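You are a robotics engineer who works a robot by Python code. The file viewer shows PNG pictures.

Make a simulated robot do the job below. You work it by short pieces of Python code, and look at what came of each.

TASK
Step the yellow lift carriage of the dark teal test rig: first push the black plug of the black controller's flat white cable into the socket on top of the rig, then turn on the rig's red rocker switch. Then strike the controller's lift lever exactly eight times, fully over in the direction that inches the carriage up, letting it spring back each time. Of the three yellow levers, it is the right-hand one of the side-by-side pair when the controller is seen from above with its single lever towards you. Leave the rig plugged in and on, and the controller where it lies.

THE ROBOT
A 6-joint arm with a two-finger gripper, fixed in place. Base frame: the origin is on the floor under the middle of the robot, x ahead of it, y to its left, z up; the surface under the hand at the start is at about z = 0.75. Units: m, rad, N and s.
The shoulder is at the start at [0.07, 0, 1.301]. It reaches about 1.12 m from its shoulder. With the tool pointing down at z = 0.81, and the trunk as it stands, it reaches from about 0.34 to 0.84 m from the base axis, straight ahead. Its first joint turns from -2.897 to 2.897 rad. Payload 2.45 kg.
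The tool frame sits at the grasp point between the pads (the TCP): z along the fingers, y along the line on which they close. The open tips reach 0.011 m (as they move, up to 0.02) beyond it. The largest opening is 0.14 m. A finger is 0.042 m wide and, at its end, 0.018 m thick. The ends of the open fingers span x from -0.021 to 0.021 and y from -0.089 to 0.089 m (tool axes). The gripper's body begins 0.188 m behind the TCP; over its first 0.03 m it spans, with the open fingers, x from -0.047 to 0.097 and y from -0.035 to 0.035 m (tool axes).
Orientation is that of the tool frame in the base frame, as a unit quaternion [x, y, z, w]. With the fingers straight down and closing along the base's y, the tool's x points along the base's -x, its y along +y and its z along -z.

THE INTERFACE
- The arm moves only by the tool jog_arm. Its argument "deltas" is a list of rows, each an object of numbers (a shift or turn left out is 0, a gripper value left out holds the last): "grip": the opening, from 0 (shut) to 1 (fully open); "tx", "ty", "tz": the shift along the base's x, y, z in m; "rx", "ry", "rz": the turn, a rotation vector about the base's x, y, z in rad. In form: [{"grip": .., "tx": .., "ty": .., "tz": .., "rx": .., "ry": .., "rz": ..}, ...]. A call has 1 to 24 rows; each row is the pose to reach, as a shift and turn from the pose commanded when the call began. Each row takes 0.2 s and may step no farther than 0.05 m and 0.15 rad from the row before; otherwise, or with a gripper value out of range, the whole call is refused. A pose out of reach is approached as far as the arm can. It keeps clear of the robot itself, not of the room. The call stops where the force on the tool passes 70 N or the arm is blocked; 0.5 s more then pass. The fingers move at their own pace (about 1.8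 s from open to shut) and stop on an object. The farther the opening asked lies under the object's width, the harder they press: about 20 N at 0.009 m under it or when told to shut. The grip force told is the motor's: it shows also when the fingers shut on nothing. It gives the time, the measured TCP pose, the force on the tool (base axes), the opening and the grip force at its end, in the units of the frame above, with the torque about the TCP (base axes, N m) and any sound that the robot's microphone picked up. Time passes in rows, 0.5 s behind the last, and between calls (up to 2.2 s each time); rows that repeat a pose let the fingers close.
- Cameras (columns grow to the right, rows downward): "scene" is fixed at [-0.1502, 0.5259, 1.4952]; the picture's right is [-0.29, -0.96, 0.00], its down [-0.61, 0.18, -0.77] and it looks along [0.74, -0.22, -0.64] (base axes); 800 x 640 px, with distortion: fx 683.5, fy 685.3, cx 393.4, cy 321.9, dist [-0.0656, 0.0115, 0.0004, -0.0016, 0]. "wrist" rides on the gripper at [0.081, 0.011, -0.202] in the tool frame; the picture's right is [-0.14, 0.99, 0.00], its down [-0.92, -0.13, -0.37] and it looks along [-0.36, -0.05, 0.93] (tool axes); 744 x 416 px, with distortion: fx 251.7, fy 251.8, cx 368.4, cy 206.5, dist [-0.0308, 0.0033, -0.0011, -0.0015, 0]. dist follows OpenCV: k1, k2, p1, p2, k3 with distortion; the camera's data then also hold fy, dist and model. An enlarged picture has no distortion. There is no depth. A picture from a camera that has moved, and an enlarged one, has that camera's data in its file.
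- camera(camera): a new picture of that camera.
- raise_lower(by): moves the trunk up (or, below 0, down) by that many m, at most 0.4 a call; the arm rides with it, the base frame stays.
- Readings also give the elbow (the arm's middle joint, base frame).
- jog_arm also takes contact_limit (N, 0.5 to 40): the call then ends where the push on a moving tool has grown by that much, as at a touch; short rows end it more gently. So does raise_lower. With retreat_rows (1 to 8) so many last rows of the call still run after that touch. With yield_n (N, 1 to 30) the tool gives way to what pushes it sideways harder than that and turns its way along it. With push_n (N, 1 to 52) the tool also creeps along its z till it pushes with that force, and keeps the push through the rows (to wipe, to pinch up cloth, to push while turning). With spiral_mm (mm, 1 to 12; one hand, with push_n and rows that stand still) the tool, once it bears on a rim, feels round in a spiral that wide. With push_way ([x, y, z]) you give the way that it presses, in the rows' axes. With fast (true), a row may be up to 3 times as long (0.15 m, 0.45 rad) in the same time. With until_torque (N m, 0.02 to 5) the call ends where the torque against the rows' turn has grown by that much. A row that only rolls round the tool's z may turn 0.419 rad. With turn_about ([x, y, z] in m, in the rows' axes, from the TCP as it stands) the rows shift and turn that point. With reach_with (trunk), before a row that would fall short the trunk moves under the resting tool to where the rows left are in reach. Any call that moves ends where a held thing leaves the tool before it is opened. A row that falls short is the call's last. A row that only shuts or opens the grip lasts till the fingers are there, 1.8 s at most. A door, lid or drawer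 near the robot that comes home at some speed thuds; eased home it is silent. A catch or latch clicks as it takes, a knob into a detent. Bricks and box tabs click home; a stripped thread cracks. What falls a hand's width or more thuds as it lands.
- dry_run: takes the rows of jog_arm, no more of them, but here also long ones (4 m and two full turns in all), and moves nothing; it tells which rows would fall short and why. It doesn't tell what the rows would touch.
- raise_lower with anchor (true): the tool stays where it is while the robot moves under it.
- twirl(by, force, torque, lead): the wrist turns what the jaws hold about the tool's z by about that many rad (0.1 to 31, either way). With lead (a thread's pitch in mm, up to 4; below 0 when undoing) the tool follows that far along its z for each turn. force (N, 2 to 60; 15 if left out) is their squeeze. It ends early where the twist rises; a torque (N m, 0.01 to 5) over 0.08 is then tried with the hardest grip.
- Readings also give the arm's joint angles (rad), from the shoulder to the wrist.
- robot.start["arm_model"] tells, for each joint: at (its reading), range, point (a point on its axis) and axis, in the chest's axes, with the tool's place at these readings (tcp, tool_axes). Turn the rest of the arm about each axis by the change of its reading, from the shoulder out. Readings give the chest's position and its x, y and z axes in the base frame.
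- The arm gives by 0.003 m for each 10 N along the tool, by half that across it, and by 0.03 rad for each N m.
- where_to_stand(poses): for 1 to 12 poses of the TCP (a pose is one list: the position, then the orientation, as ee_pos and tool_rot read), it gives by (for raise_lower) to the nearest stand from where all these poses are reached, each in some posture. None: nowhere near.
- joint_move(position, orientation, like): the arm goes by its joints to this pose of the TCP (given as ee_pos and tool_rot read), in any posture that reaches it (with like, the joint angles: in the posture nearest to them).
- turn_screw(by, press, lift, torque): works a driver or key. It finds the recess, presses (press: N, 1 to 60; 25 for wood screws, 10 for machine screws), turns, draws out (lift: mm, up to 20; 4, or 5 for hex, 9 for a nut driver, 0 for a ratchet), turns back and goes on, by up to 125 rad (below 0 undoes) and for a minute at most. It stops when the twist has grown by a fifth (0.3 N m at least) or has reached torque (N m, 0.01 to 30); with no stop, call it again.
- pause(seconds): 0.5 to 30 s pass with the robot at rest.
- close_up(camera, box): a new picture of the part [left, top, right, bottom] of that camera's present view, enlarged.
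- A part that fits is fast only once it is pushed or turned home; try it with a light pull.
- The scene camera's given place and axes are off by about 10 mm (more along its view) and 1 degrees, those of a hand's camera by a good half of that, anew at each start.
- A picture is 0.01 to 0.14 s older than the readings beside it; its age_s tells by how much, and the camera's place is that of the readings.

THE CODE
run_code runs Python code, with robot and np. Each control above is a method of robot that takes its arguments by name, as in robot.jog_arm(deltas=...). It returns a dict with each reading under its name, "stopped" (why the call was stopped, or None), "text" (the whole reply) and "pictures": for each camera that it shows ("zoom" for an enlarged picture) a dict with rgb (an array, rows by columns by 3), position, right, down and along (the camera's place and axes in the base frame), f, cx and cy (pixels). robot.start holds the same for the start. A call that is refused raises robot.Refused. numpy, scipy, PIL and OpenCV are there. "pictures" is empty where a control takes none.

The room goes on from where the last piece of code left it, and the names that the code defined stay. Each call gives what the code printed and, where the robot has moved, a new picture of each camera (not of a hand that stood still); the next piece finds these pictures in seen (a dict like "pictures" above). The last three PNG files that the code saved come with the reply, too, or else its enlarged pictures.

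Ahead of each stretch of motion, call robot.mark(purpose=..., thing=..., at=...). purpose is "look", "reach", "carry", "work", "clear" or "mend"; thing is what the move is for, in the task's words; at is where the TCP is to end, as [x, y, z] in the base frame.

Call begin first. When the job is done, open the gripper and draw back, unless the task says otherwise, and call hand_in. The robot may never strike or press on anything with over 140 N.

Request:
begin()

```text
The code runs in /workdir/runs/start0.
time_s: 0.0
ee_pos: [0.4532, 0.4095, 1.0997]
tool_rot: [0.0, 1.0, 0.0, 0.001]
ft_force: [0.5, 0.4, 0.7]
ft_torque: [-0.04, 0.03, -0.02]
gripper_width: 0.14
finger_force: 0.0
joint angles: [-0.819, 0.529, 0.0, 1.754, 0.0, 0.86, 0.819]
elbow: [0.2362, 0.1776, 1.6425]
trunk travel left (down, up): [-0.111, 0.119]
chest position: [0.0398, 0.0, 1.3012]
chest axes: [[1.0, -0.0004, 0.0], [0.0004, 1.0, 0.0], [0.0, 0.0, 1.0]]
at 0 s; pictures: scene, wrist
```

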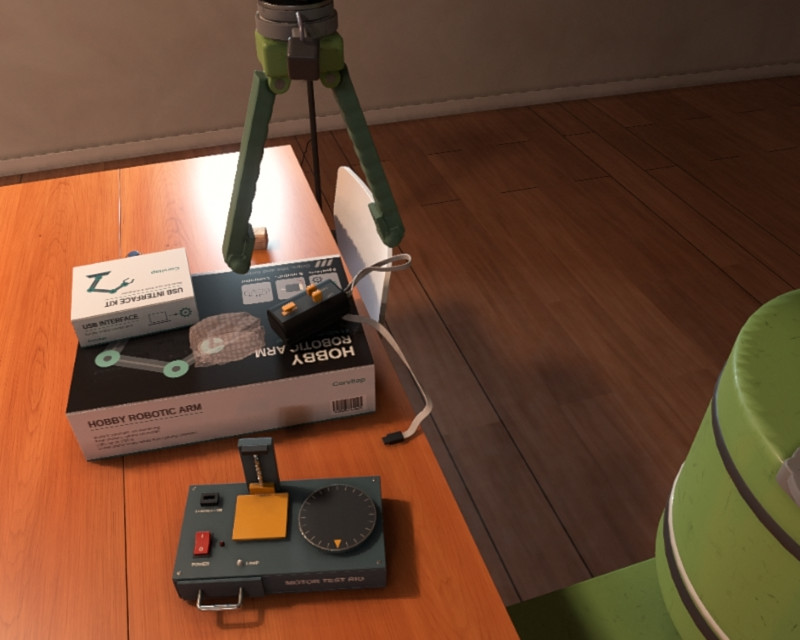

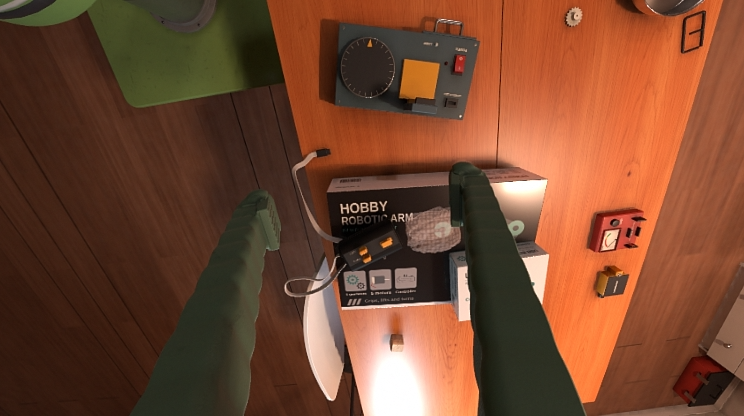

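```python
print(robot.start.keys())
print(robot.start['text'])
print(robot.start['arm_model'])
for k,p in robot.start['pictures'].items():
    print(k,{a:b for a,b in p.items() if a!='rgb'})
from PIL import Image
z1=robot.close_up(camera='scene',box=[160,420,420,630])
z2=robot.close_up(camera='scene',box=[250,240,450,400])
z3=robot.close_up(camera='scene',box=[340,370,470,474])
```

```text
dict_keys(['stopped', 'text', 'time_s', 'ee_pos', 'tool_rot', 'ft_force', 'ft_torque', 'gripper_width', 'finger_force', 'joint angles', 'elbow', 'trunk travel left (down, up)', 'chest position', 'chest axes', 'pictures', 'arm_model'])
time_s: 0.0
ee_pos: [0.4532, 0.4095, 1.0997]
tool_rot: [0.0, 1.0, 0.0, 0.001]
ft_force: [0.5, 0.4, 0.7]
ft_torque: [-0.04, 0.03, -0.02]
gripper_width: 0.14
finger_force: 0.0
joint angles: [-0.819, 0.529, 0.0, 1.754, 0.0, 0.86, 0.819]
elbow: [0.2362, 0.1776, 1.6425]
trunk travel left (down, up): [-0.111, 0.119]
chest position: [0.0398, 0.0, 1.3012]
chest axes: [[1.0, -0.0004, 0.0], [0.0004, 1.0, 0.0], [0.0, 0.0, 1.0]]
{'at': [-0.81856, 0.52831, 0.0, 1.75336, 0.0, 0.85992, 0.81891], 'range': [[-2.86234, 2.86234], [-1.46608, 2.05949], [0.0, 0.0], [0.03491, 2.56563], [-2.86234, 2.86234], [-2.00713, 2.00713], [-3.00197, 3.00197]], 'point': [[0.03, 0.0, -0.175], [0.03, 0.0, 0.0], [0.073, 0.0459, 0.1078], [0.1969, 0.1784, 0.3391], [0.2784, 0.2654, 0.2893], [0.4136, 0.4099, 0.1189], [0.4136, 0.4099, 0.0489]], 'axis': [[0.0, 0.0, -1.0], [-0.7301, 0.6833, 0.0], [0.0, 0.0, 0.0], [-0.7301, 0.6833, 0.0], [0.5178, 0.5533, -0.6525], [-0.7301, 0.6833, 0.0], [0.0, -0.0001, -1.0]], 'slides': [False, False, False, False, False, False, False], 'tcp': [0.4136, 0.4099, -0.2011], 'tool_axes': [[-1.0, 0.0004, 0.0], [0.0004, 1.0, -0.0001], [0.0, -0.0001, -1.0]]}
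scene {'position': array([-0.1502,  0.5259,  1.4952]), 'right': array([-0.288 , -0.9576,  0.    ]), 'down': array([-0.6129,  0.1843, -0.7684]), 'along': array([ 0.7358, -0.2213, -0.64  ]), 'f': 683.5, 'cx': 393.4, 'cy': 321.9, 'fy': 685.3, 'dist': array([-0.0656,  0.0115,  0.0004, -0.0016,  0.    ]), 'model': 'radial', 'age_s': 0.11}
wrist {'position': array([0.3731, 0.4215, 1.3023]), 'right': array([ 1.380e-01,  9.904e-01, -3.000e-04]), 'down': array([ 0.9209, -0.1283,  0.3683]), 'along': array([ 0.3647, -0.051 , -0.9297]), 'f': 251.7, 'cx': 368.4, 'cy': 206.5, 'fy': 251.8, 'dist': array([-0.0308,  0.0033, -0.0011, -0.0015,  0.    ]), 'model': 'radial', 'age_s': 0.125}
at 0 s; pictures: 002_zoom.png, 003_zoom.png, 004_zoom.png
```

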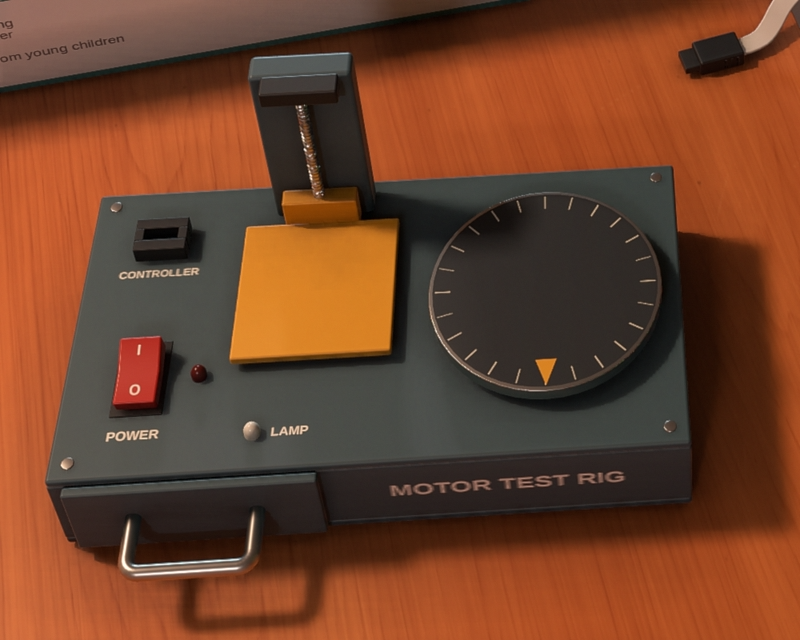

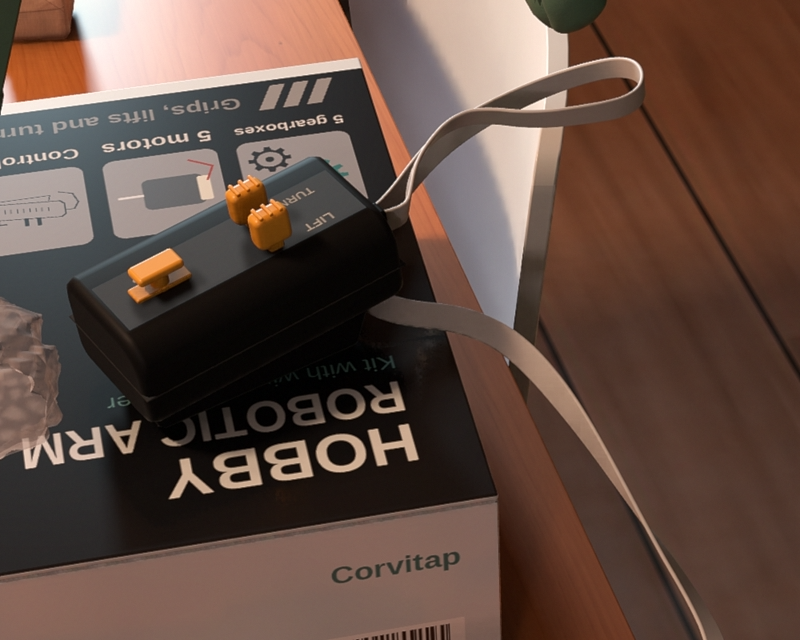

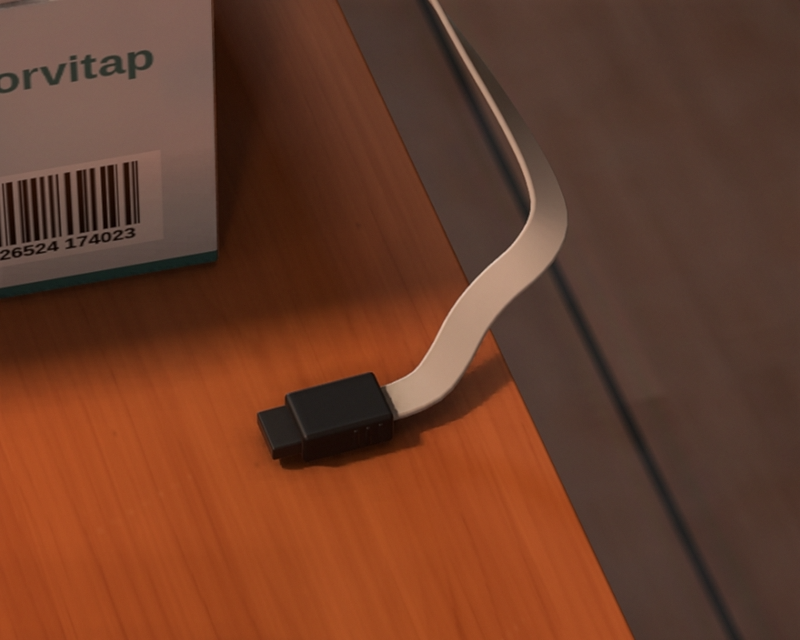

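```python
w1=robot.close_up(camera='wrist',box=[320,10,500,130])
w2=robot.close_up(camera='wrist',box=[280,125,370,185])
w3=robot.close_up(camera='wrist',box=[275,200,425,305])
for w in (w1,w2,w3,z1,z2,z3):
    print(w['text']); p=w['pictures']['zoom']; print({a:b for a,b in p.items() if a!='rgb'}, p['rgb'].shape)
```

```text
3.34 times; it has an f, cx and cy of its own
{'position': array([0.3731, 0.4215, 1.3023]), 'right': array([ 1.380e-01,  9.904e-01, -3.000e-04]), 'down': array([ 0.9209, -0.1283,  0.3683]), 'along': array([ 0.3647, -0.051 , -0.9297]), 'f': 841.4, 'cx': 227.3, 'cy': 672.9, 'age_s': 0.125} (417, 744, 3)
6.90 times; it has an f, cx and cy of its own
{'position': array([0.3731, 0.4215, 1.3023]), 'right': array([ 1.380e-01,  9.904e-01, -3.000e-04]), 'down': array([ 0.9209, -0.1283,  0.3683]), 'along': array([ 0.3647, -0.051 , -0.9297]), 'f': 1737.2, 'cx': 672.5, 'cy': 565.0, 'age_s': 0.125} (417, 744, 3)
3.94 times; it has an f, cx and cy of its own
{'position': array([0.3731, 0.4215, 1.3023]), 'right': array([ 1.380e-01,  9.904e-01, -3.000e-04]), 'down': array([ 0.9209, -0.1283,  0.3683]), 'along': array([ 0.3647, -0.051 , -0.9297]), 'f': 990.9, 'cx': 444.7, 'cy': 25.4, 'age_s': 0.125} (417, 744, 3)
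2.97 times; it has an f, cx and cy of its own
{'position': array([-0.1502,  0.5259,  1.4952]), 'right': array([-0.288 , -0.9576,  0.    ]), 'down': array([-0.6129,  0.1843, -0.7684]), 'along': array([ 0.7358, -0.2213, -0.64  ]), 'f': 2032.7, 'cx': 712.7, 'cy': -291.5, 'age_s': 0.11} (640, 800, 3)
3.99 times; it has an f, cx and cy of its own
{'position': array([-0.1502,  0.5259,  1.4952]), 'right': array([-0.288 , -0.9576,  0.    ]), 'down': array([-0.6129,  0.1843, -0.7684]), 'along': array([ 0.7358, -0.2213, -0.64  ]), 'f': 2726.2, 'cx': 573.6, 'cy': 327.7, 'age_s': 0.11} (640, 800, 3)
6.13 times; it has an f, cx and cy of its own
{'position': array([-0.1502,  0.5259,  1.4952]), 'right': array([-0.288 , -0.9576,  0.    ]), 'down': array([-0.6129,  0.1843, -0.7684]), 'along': array([ 0.7358, -0.2213, -0.64  ]), 'f': 4190.6, 'cx': 327.9, 'cy': -294.2, 'age_s': 0.11} (640, 800, 3)
at 0 s; pictures: 005_zoom.png, 006_zoom.png, 007_zoom.png
```

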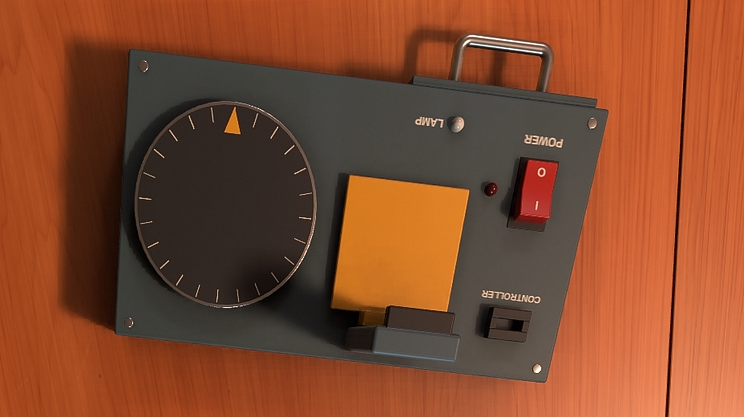

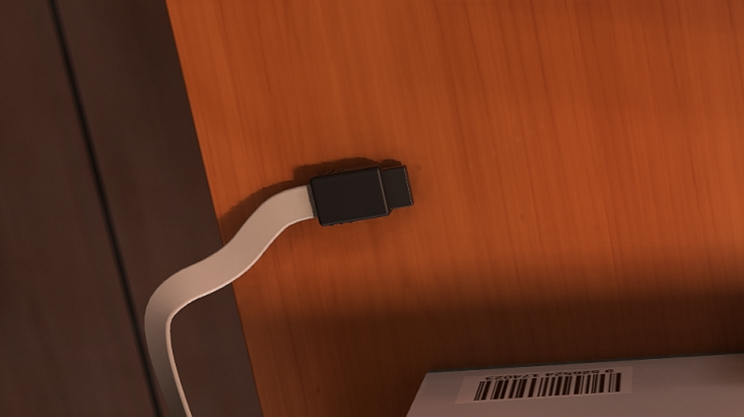

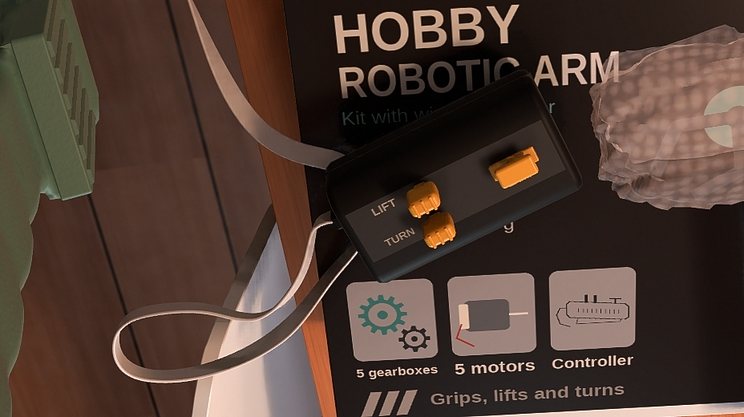

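```python
import cv2
from scipy.spatial.transform import Rotation as Rot
np.set_printoptions(precision=4,suppress=True,linewidth=150)
def P(r): 
    return r['pictures']['zoom'] if 'pictures' in r else r
def ray(p,u,v):
    p=P(p)
    if 'dist' in p:
        K=np.array([[p['f'],0,p['cx']],[0,p.get('fy',p['f']),p['cy']],[0,0,1]])
        x,y=cv2.undistortPoints(np.array([[[u,v]]],float),K,np.array(p['dist']))[0,0]
    else:
        x,y=(u-p['cx'])/p['f'],(v-p['cy'])/p['f']
    d=x*p['right']+y*p['down']+p['along']
    return np.array(p['position']),d/np.linalg.norm(d)
def onz(p,u,v,z):
    o,d=ray(p,u,v); return o+d*(z-o[2])/d[2]
def tri(*obs):
    A=np.zeros((3,3));b=np.zeros(3);rs=[]
    for p,u,v in obs:
        o,d=ray(p,u,v);M=np.eye(3)-np.outer(d,d);A+=M;b+=M@o;rs.append((o,M))
    X=np.linalg.solve(A,b)
    return X,np.array([np.linalg.norm(M@(X-o)) for o,M in rs])
def proj(p,X):
    p=P(p);d=np.array(X)-p['position'];x,y,z=d@p['right'],d@p['down'],d@p['along']
    if 'dist' in p:
        K=np.array([[p['f'],0,p['cx']],[0,p.get('fy',p['f']),p['cy']],[0,0,1]])
        return cv2.projectPoints(np.array([[x,y,z]],float),np.zeros(3),np.zeros(3),K,np.array(p['dist']))[0][0,0]
    return np.array([p['cx']+p['f']*x/z,p['cy']+p['f']*y/z])
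pairs={'screw sock':((z1,116,207),(w1,537,369)),'screw power':((z1,67,463),(w1,592,123)),'screw dialfront':((z1,670,426),(w1,144,66)),'screw dialback':((z1,656,177),(w1,129,322)),
'lamp':((z1,252,431),(w1,456,124)),'sock':((z1,161,234),(w1,510,325)),'sw I':((z1,139,350),(w1,536,205)),'sw O':((z1,135,390),(w1,541,172)),
'plate a':((z1,230,359),(w1,469,190)),'plate b':((z1,391,351),(w1,349,175)),
'plug tip1':((z3,258,413),(w2,413,204)),'plug tip2':((z3,273,449),(w2,405,166)),'plug back1':((z3,373,374),(w2,321,224)),'plug back2':((z3,393,417),(w2,311,179)),
'lift':((z2,266,210),(w3,424,203)),'turn':((z2,244,187),(w3,440,236)),'single':((z2,155,266),(w3,516,171)),'boxcorner':((z2,497,497),)}
for k,v in pairs.items():
    if len(v)>1: print(k,*tri(*v))
```

```text
screw sock [0.4161 0.6059 0.7884] [0.0102 0.0102]
screw power [0.2985 0.6311 0.7962] [0.0095 0.0095]
screw dialfront [0.2453 0.4106 0.8078] [0.0126 0.0126]
screw dialback [0.3583 0.3834 0.8051] [0.0139 0.0139]
lamp [0.2899 0.562  0.8   ] [0.0109 0.0109]
sock [0.3899 0.5879 0.7979] [0.0102 0.0102]
sw I [0.333  0.6    0.8049] [0.0101 0.0101]
sw O [0.3178 0.6033 0.8024] [0.0099 0.0099]
plate a [0.3209 0.5666 0.8028] [0.0106 0.0106]
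plate b [0.3058 0.5057 0.8055] [0.0115 0.0115]
plug tip1 [0.4556 0.3449 0.7643] [0.0153 0.0153]
plug tip2 [0.4439 0.3448 0.7651] [0.0153 0.0153]
plug back1 [0.4565 0.3171 0.7688] [0.0157 0.0157]
plug back2 [0.4428 0.3168 0.7691] [0.0155 0.0155]
lift [0.6134 0.3939 0.9111] [0.0154 0.0154]
turn [0.6361 0.3978 0.9053] [0.0152 0.0152]
single [0.6164 0.436  0.8905] [0.0142 0.0142]
at 0 s; pictures: none, as the robot has not moved
```

```python
f1=robot.close_up(camera='scene',box=[200,130,420,300])
f2=robot.close_up(camera='wrist',box=[210,175,330,265])
f3=robot.close_up(camera='wrist',box=[410,150,530,240])
```

```text
at 0 s; pictures: 008_zoom.png, 009_zoom.png, 010_zoom.png
```

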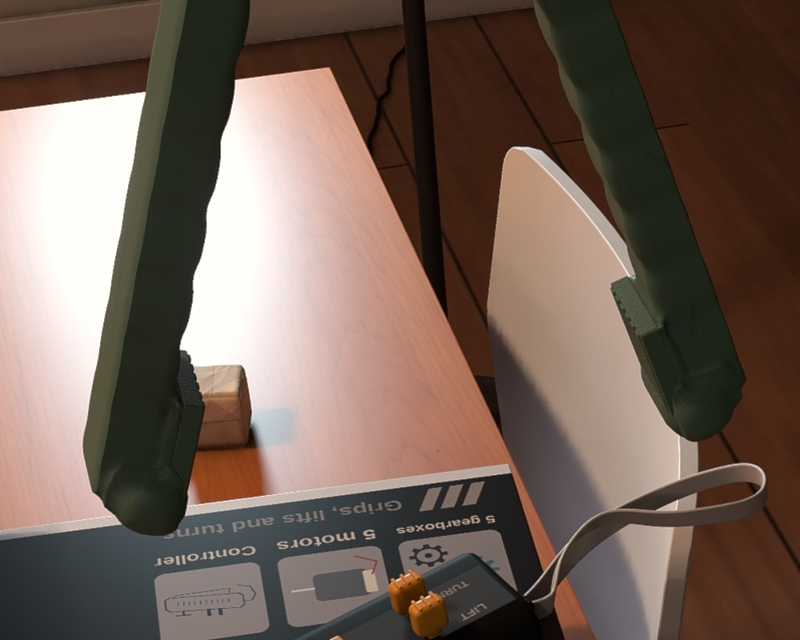

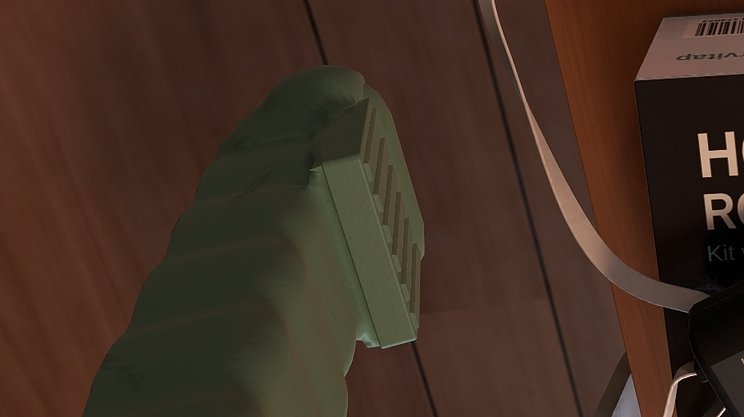

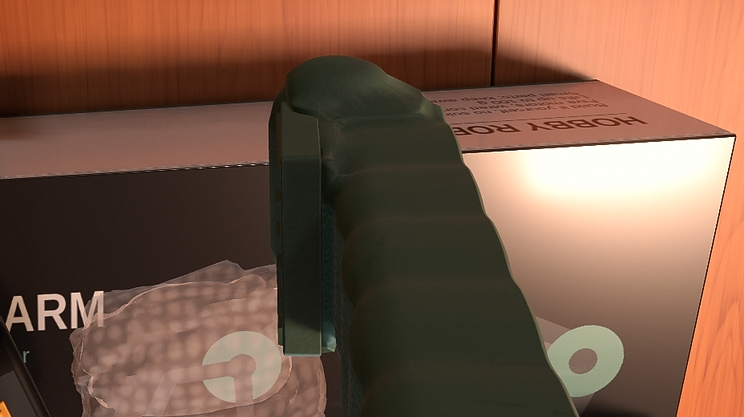

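```python
g1=robot.close_up(camera='scene',box=[200,210,290,282])
g2=robot.close_up(camera='scene',box=[345,185,435,257])
def boost(r,g=0.55,s=1):
    a=P(r)['rgb'].astype(float)/255
    a=(np.clip(a,0,1)**g*255).astype(np.uint8)
    return cv2.resize(a,None,fx=s,fy=s,interpolation=cv2.INTER_CUBIC) if s!=1 else a
Image.fromarray(np.hstack([boost(g1),boost(g2)])).save('a.png')
Image.fromarray(np.hstack([boost(f2,s=2)[:,300:1000],boost(f3,s=2)[:,400:1100]])).save('b.png')
R0=Rot.from_quat(robot.start['tool_rot']).as_matrix(); p0=np.array(robot.start['ee_pos'])
def toolcam(r,R,p,mirror=False):
    c=dict(P(r)); M=np.diag([1,-1,1]) if mirror else np.eye(3)
    c['position']=M@R.T@(c['position']-p)
    for k in('right','down','along'): c[k]=M@R.T@c[k]
    return c
a=toolcam(f2,R0,p0,True);b=toolcam(f3,R0,p0)
for n,u,v in [('near +x',(358,155),(283,157)),('near -x',(415,340),(285,355)),('far +x',(370,98),(281,101)),('near +x back',(322,162),(320,160)),('near -x back',(381,348),(320,355))]:
    print(n,*tri((a,*u),(b,*v)))
```

```text
near +x [ 0.037   0.0499 -0.0766] [0.0001 0.0001]
near -x [ 0.0123  0.0493 -0.0778] [0.0002 0.0002]
far +x [ 0.0379  0.0558 -0.0566] [0.0001 0.0001]
near +x back [ 0.0371  0.0534 -0.0786] [0.0002 0.0002]
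near -x back [ 0.0127  0.0529 -0.0796] [0.0001 0.0001]
at 0 s; pictures: a.png, b.png
```

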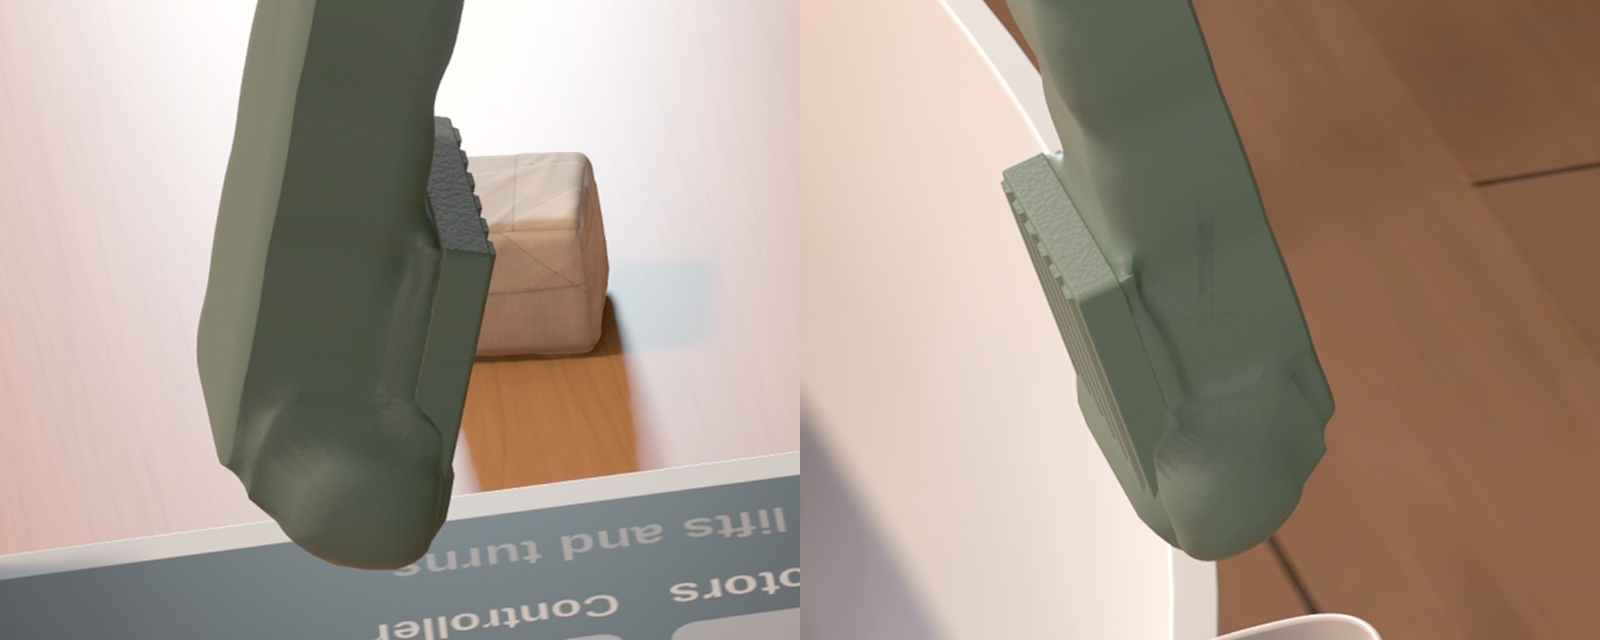

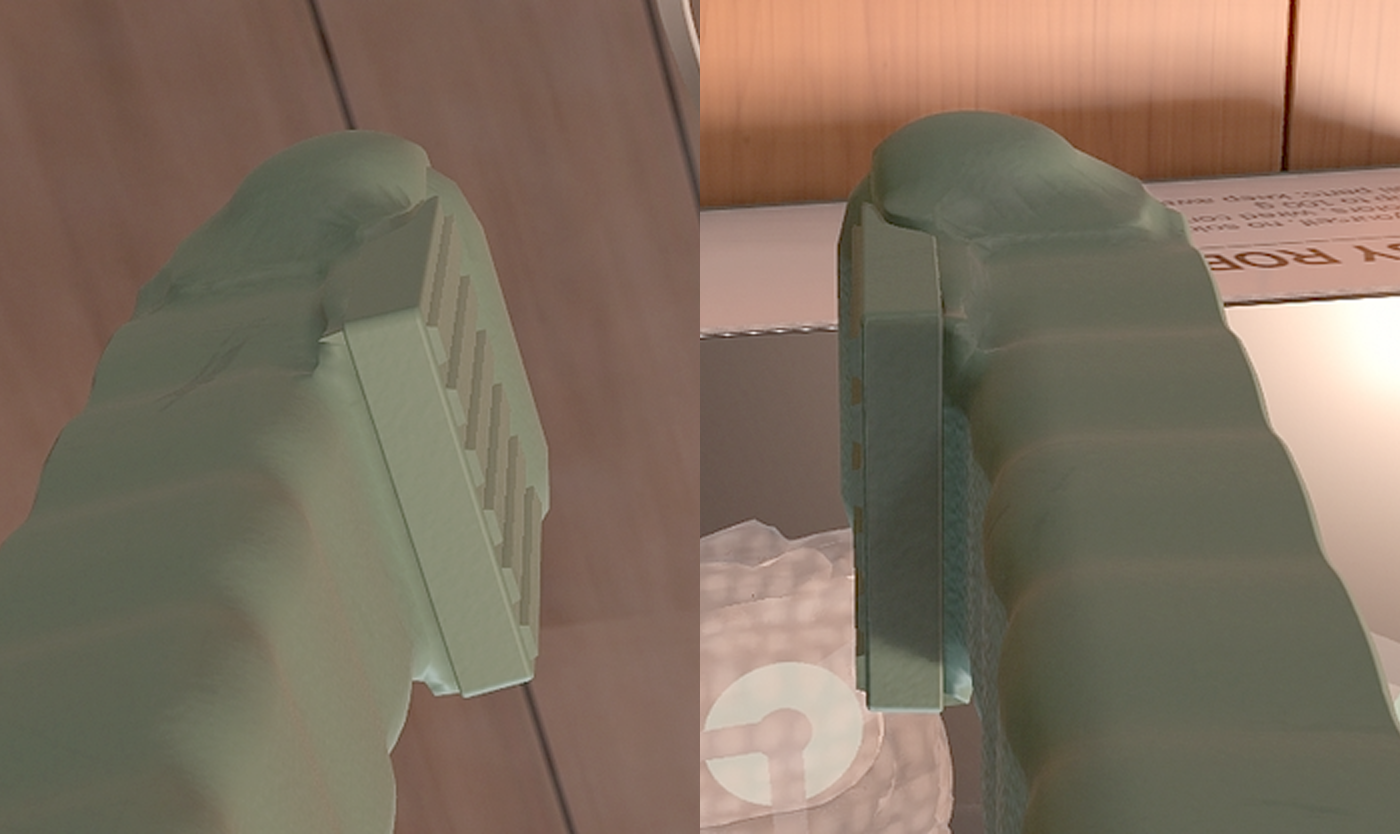

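```python
import time,pickle
def grab(cam,n=4,region=None):
    W,H=(800,640) if cam=='scene' else (744,416)
    x0,y0,x1,y1=region if region else (0,0,W,H)
    tw,th=W/n,H/n
    nx=max(1,int(np.ceil((x1-x0-tw)/(tw*0.9)))+1);ny=max(1,int(np.ceil((y1-y0-th)/(th*0.9)))+1)
    tiles=[]
    for xx in np.linspace(x0,max(x0,x1-tw),nx):
        for yy in np.linspace(y0,max(y0,y1-th),ny):
            tiles.append(P(robot.close_up(camera=cam,box=[int(xx),int(yy),int(min(W,xx+tw)),int(min(H,yy+th))])))
    f=(683.5 if cam=='scene' else 251.7)*n
    l=min(-t['cx']/t['f'] for t in tiles);r=max((t['rgb'].shape[1]-t['cx'])/t['f'] for t in tiles)
    tp=min(-t['cy']/t['f'] for t in tiles);bt=max((t['rgb'].shape[0]-t['cy'])/t['f'] for t in tiles)
    cx,cy=-l*f,-tp*f;size=(int((r-l)*f),int((bt-tp)*f))
    acc=np.zeros((size[1],size[0],3),np.float32);wt=np.zeros(size[::-1],np.float32)
    for t in tiles:
        s=f/t['f'];M=np.array([[s,0,cx-s*t['cx']],[0,s,cy-s*t['cy']]])
        h,w=t['rgb'].shape[:2]
        m=np.outer(np.minimum(np.minimum(np.arange(h),np.arange(h)[::-1]),30),np.minimum(np.minimum(np.arange(w),np.arange(w)[::-1]),30)).astype(np.float32)
        mm=cv2.warpAffine(m,M,size)
        acc+=cv2.warpAffine(t['rgb'].astype(np.float32),M,size,flags=cv2.INTER_CUBIC,borderMode=cv2.BORDER_REPLICATE)*mm[...,None];wt+=mm
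    out={k:tiles[0][k] for k in('position','right','down','along')}
    out.update(f=f,cx=cx,cy=cy,rgb=np.clip(acc/np.maximum(wt,1e-6)[...,None],0,255).astype(np.uint8),cam=cam)
    return out
t=time.time()
S0=grab('scene',3,(0,130,540,640)); print(time.time()-t)
W0=grab('wrist',4,(260,0,720,416)); print(time.time()-t)
W0['R']=R0;W0['p']=p0
print(S0['rgb'].shape, W0['rgb'].shape)
Image.fromarray(S0['rgb']).save('a.png');Image.fromarray(W0['rgb']).save('b.png')
```

```text
12.671740770339966
27.358717679977417
(1575, 1670, 3) (1786, 1970, 3)
at 0 s; pictures: a.png, b.png
```

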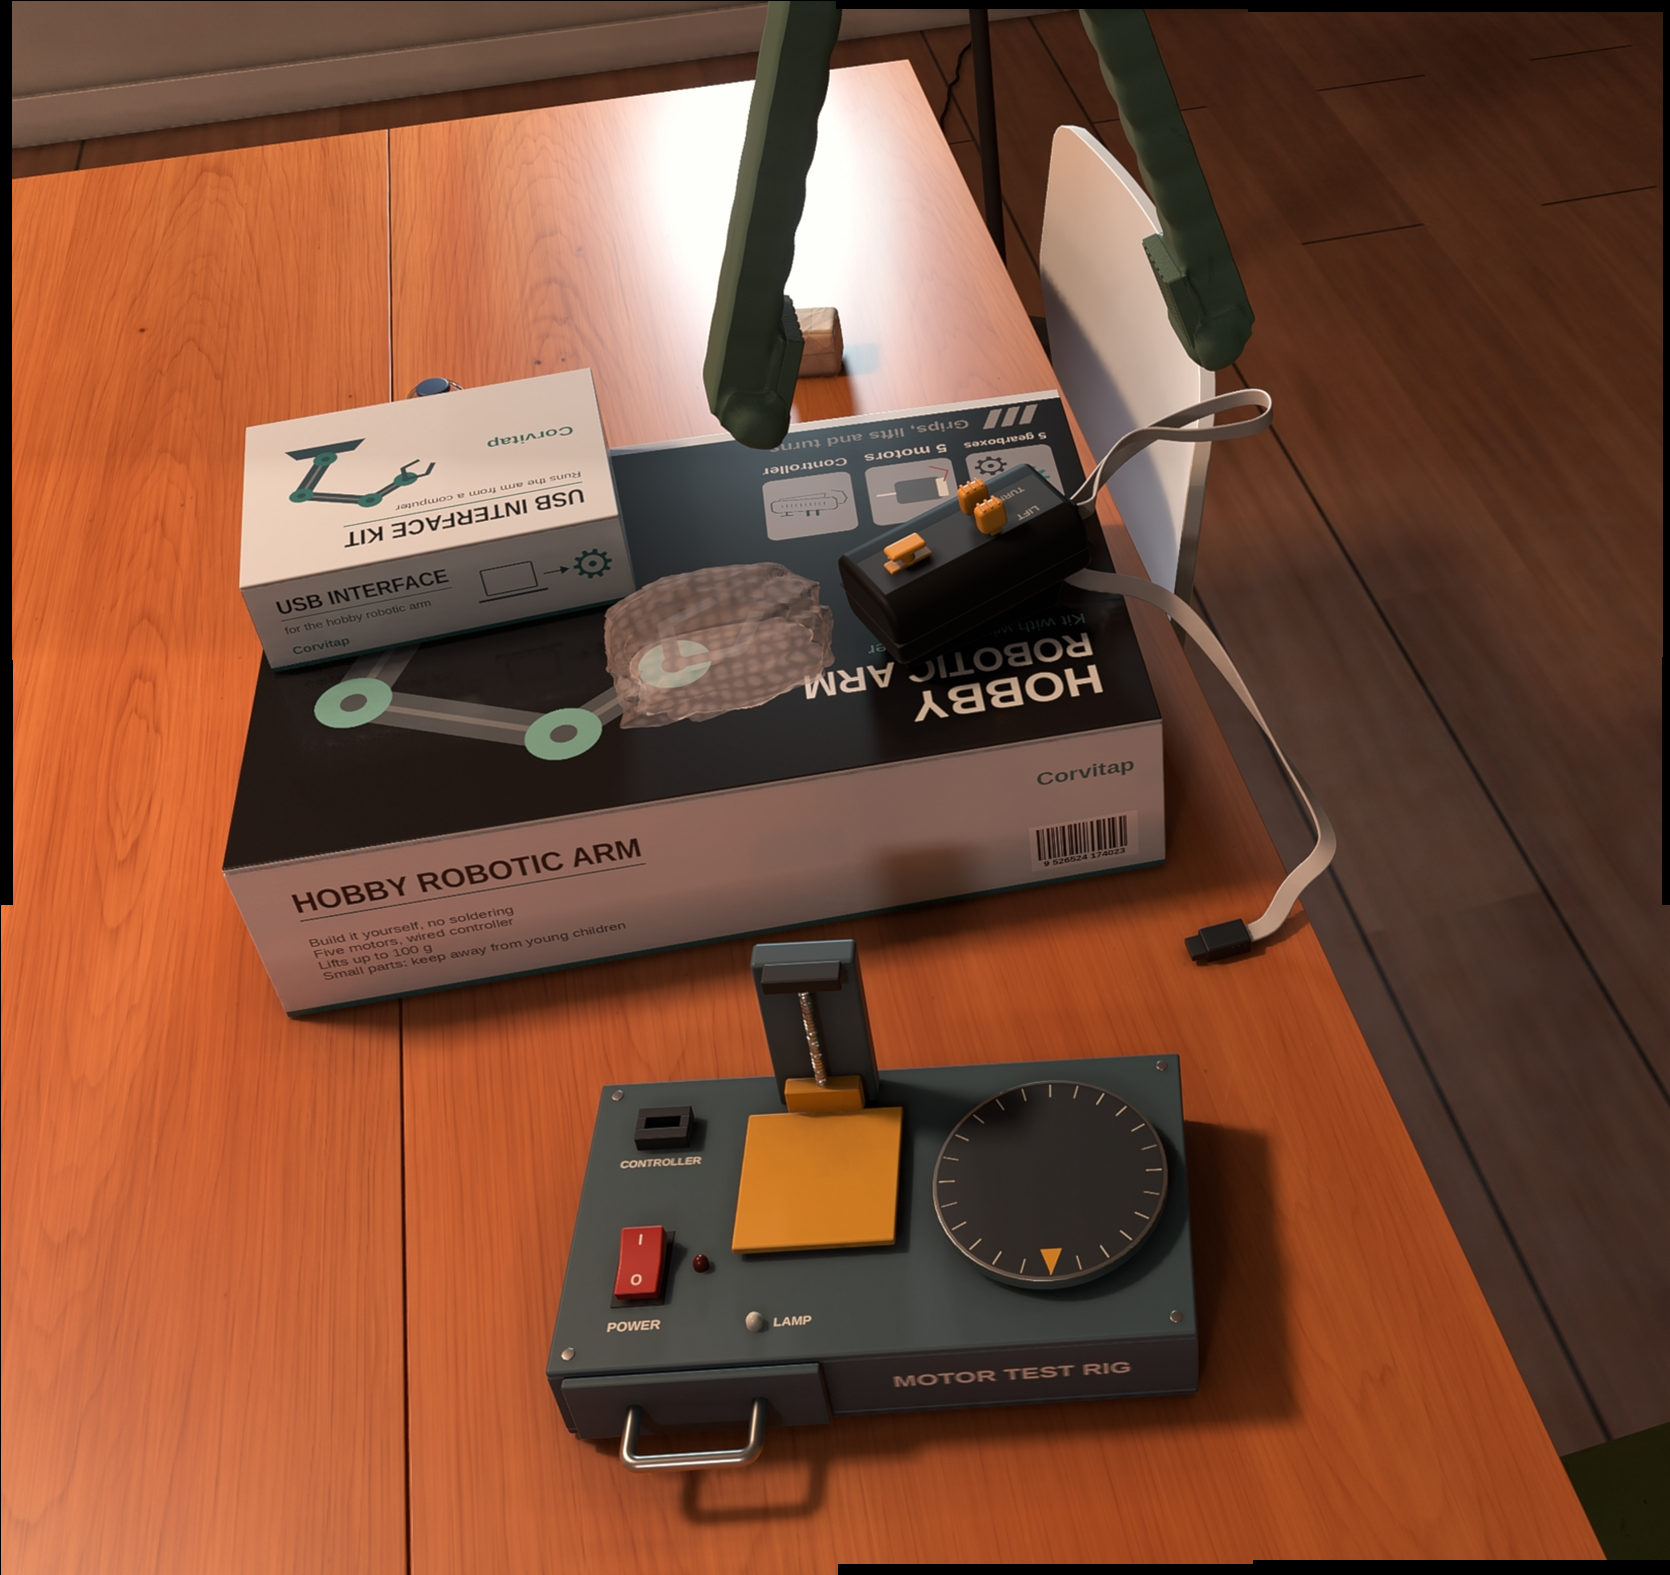

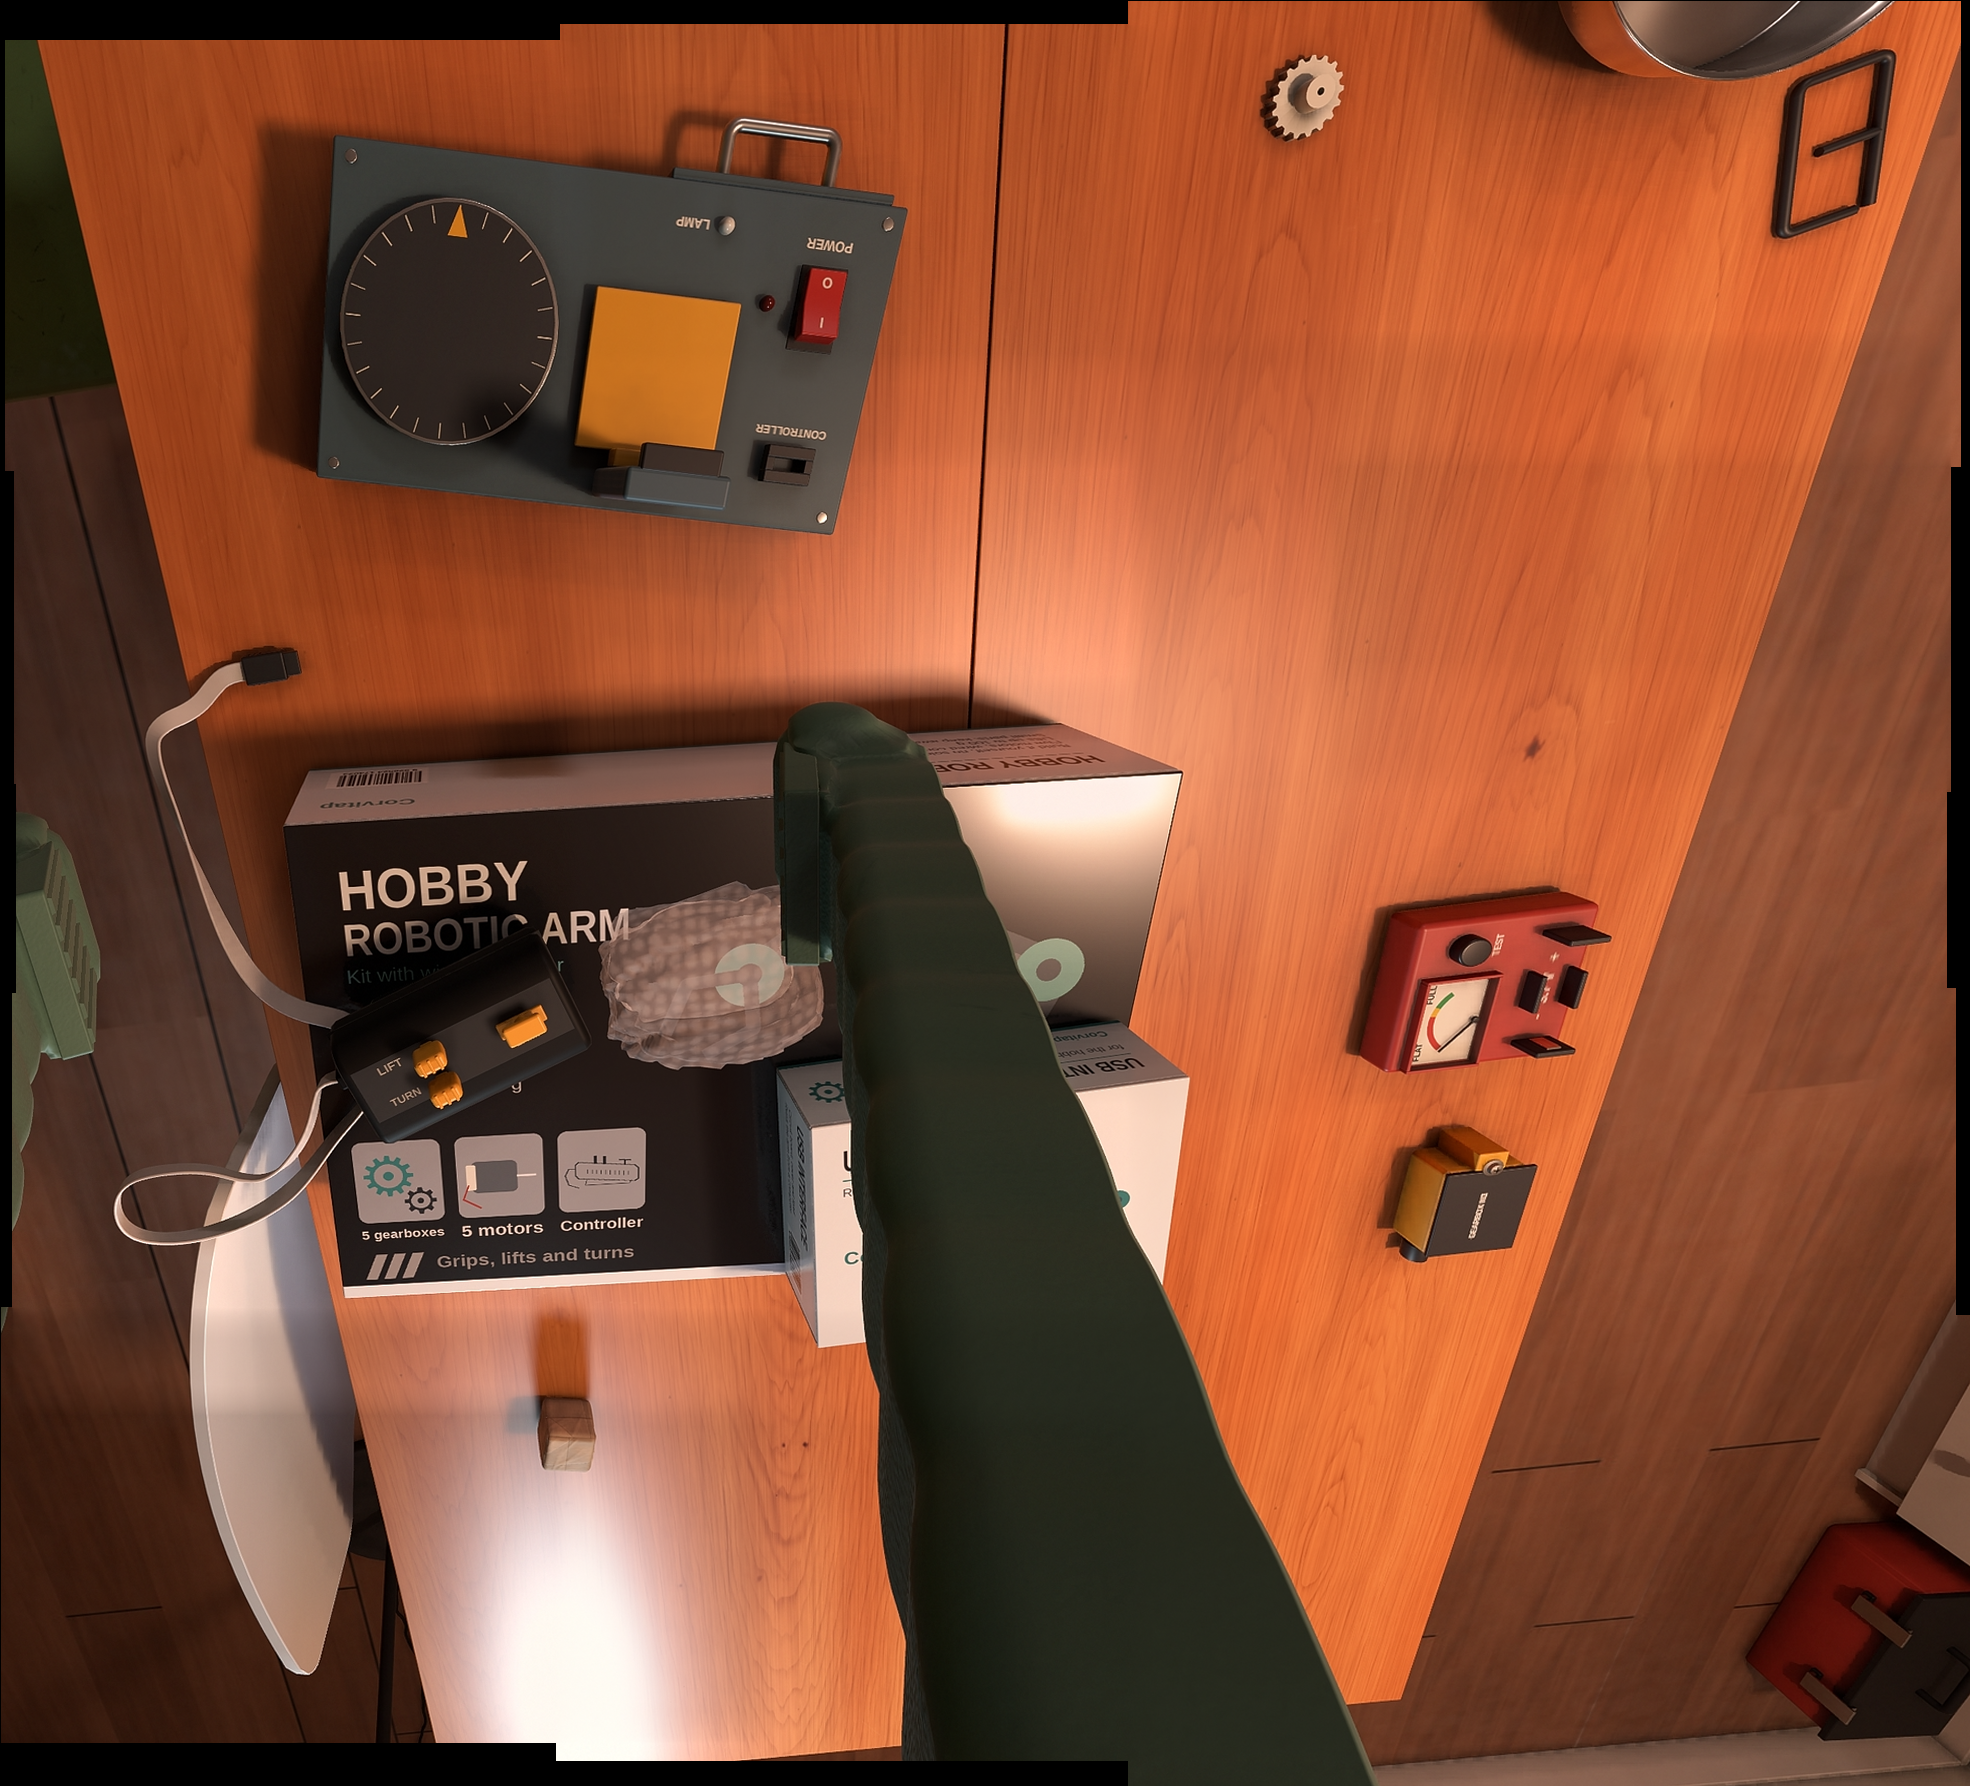

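```python
from scipy.optimize import least_squares
def tag(r,cam,R=None,p=None):
    c=P(r); c['cam']=cam
    if R is not None: c['R']=R;c['p']=p
    return c
for r in (z1,z2,z3,f1,g1,g2): tag(r,'scene',R0,p0)
for r in (w1,w2,w3,f2,f3): tag(r,'wrist',R0,p0)
CAL=np.zeros(12)
def cal(c,x=None):
    x=CAL if x is None else x
    c=dict(P(c))
    if c['cam']=='scene':
        dR=Rot.from_rotvec(x[3:6]).as_matrix();dp=x[0:3]
    else:
        dR=Rot.from_rotvec(c['R']@x[9:12]).as_matrix();dp=c['R']@x[6:9]
    c['position']=c['position']+dp
    for k in('right','down','along'): c[k]=dR@c[k]
    return c
OBS={}
def add(n,c,u,v): OBS.setdefault(n,[]).append((P(c),u,v))
for n,s,w in [('sc_sock',(617,1096),(822,518)),('sc_pow',(568,1354),(888,224)),('sc_df',(1176,1317),(351,156)),('sc_db',(1161,1066),(333,463)),
 ('bt_fr',(1162,719),(284,826)),('bt_fl',(222,869),(1183,771)),('bt_br',(1057,390),(345,1298)),('bt_circ',(353,702),(1048,968)),('bt_gear',(991,466),(420,1200)),
 ('tb_fr',(1165,865),(309,770)),('tb_fl',(289,1018),(1060,723)),('tb_k1',(539,362),(804,1444)),('tb_k2',(565,361),(783,1446)),
 ('ub_fl',(240,588),(1189,1077)),('ub_fr',(619,514),(811,1127)),('ub_br',(590,368),(818,1347)),('x_tri',(1051,1275),(460,205)),('pl_a',(733,1249),(741,304)),('pl_b',(895,1241),(598,286))]:
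    add(n,S0,*s);add(n,W0,*w)
# pad corners: (pic,u,v, kind(0 front,1 back), sx, sy)
PAD=[(g1,492,255,0,1,1),(g1,442,250,1,1,1),(g1,450,118,0,-1,1),(g2,280,293,0,1,-1),(g2,318,279,1,1,-1),(g2,203,170,0,-1,-1),(g2,242,153,1,-1,-1),
(f2,359.5,153.5,0,1,-1),(f2,322,162,1,1,-1),(f2,415.5,341,0,-1,-1),(f2,382,348.5,1,-1,-1),(f3,282,157.5,0,1,1),(f3,320.5,157.5,1,1,1),(f3,284,354.5,0,-1,1),(f3,321,355.5,1,-1,1)]
def BA(verbose=True,ztab=(0.75,0.004)):
    global CAL,PTS,PADP
    names=[n for n in OBS if len(OBS[n])>1]
    X0=np.array([tri(*[(cal(c),u,v) for c,u,v in OBS[n]])[0] for n in names])
    nk=max(p[3] for p in PAD)+1
    def res(x,det=False):
        cs={}
        def C(c):
            c=P(c)
            if id(c) not in cs: cs[id(c)]=cal(c,x[:12])
            return cs[id(c)]
        pad=x[12:12+3*nk].reshape(-1,3);X=x[12+3*nk:].reshape(-1,3)
        r=[x[0:3]/0.01,x[3:6]/0.015,x[6:9]/0.005,x[9:12]/0.009];D=[]
        for n,Xi in zip(names,X):
            for c,u,v in OBS[n]:
                e=(proj(C(c),Xi)-(u,v))/c['f']/(0.0005 if c['cam']=='scene' else 0.001);r.append(e);D.append((n,c['cam'],e))
        for c,u,v,k,sx,sy in PAD:
            c=P(c);e=(proj(C(c),c['p']+c['R']@(pad[k]*(sx,sy,1)))-(u,v))/c['f']/(0.0007 if c['cam']=='scene' else 0.0012);r.append(e);D.append(('pad%d'%k,c['cam'],e))
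        for g in('sc','bt','tb','ub','pl'):
            zs=np.array([Xi[2] for n,Xi in zip(names,X) if n.startswith(g+'_')]);r.append((zs-zs.mean())/0.0004)
            if g=='tb': r.append([(zs.mean()-ztab[0])/ztab[1]])
        return D if det else np.concatenate(r)
    s=least_squares(res,np.r_[CAL,np.tile([0.0175,0.065,-0.022],nk),X0.ravel()],loss='soft_l1',f_scale=2,x_scale=0.001)
    CAL=s.x[:12];PADP=s.x[12:12+3*nk].reshape(-1,3);PTS=dict(zip(names,s.x[12+3*nk:].reshape(-1,3)))
    sd=np.sqrt(np.diag(np.linalg.inv(s.jac.T@s.jac)))
    print('cost',s.cost,'n',len(s.fun)-len(s.x));print('CAL',CAL);print('sd ',sd[:12]);print('pad',PADP)
    if verbose:
        for n in names: print(n,PTS[n])
    for n,c,e in res(s.x,True):
        if np.abs(e).max()>2: print('  big',n,c,e)
BA()
```

```text
cost 15.052612976442898 n 62
CAL [-0.0103 -0.0073  0.0104 -0.0035 -0.0074 -0.0172 -0.0083  0.0019  0.0053 -0.0073 -0.0035 -0.0017]
sd  [0.0062 0.002  0.0064 0.002  0.0034 0.0019 0.001  0.0005 0.0046 0.0022 0.004  0.0015]
pad [[ 0.0162  0.0636 -0.0363]
 [ 0.0162  0.0686 -0.0379]]
sc_sock [0.4216 0.5965 0.798 ]
sc_pow [0.3071 0.6243 0.7981]
sc_df [0.2526 0.4029 0.798 ]
sc_db [0.3672 0.3747 0.798 ]
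bt_fr [0.519  0.329  0.8517]
bt_fl [0.5504 0.7424 0.8518]
bt_br [0.802  0.3077 0.8517]
bt_circ [0.6448 0.6891 0.8518]
bt_gear [0.7402 0.3602 0.8518]
tb_fr [0.5198 0.3285 0.7515]
tb_fl [0.5506 0.7425 0.7515]
tb_k1 [1.0865 0.5987 0.7515]
tb_k2 [1.0848 0.5824 0.7515]
ub_fl [0.6784 0.7258 0.9052]
ub_fr [0.6817 0.5538 0.9054]
ub_br [0.8185 0.5569 0.9053]
x_tri [0.278  0.4449 0.8084]
pl_a [0.3291 0.5596 0.8042]
pl_b [0.3139 0.4991 0.804 ]
at 0 s; pictures: none, as the robot has not moved
```

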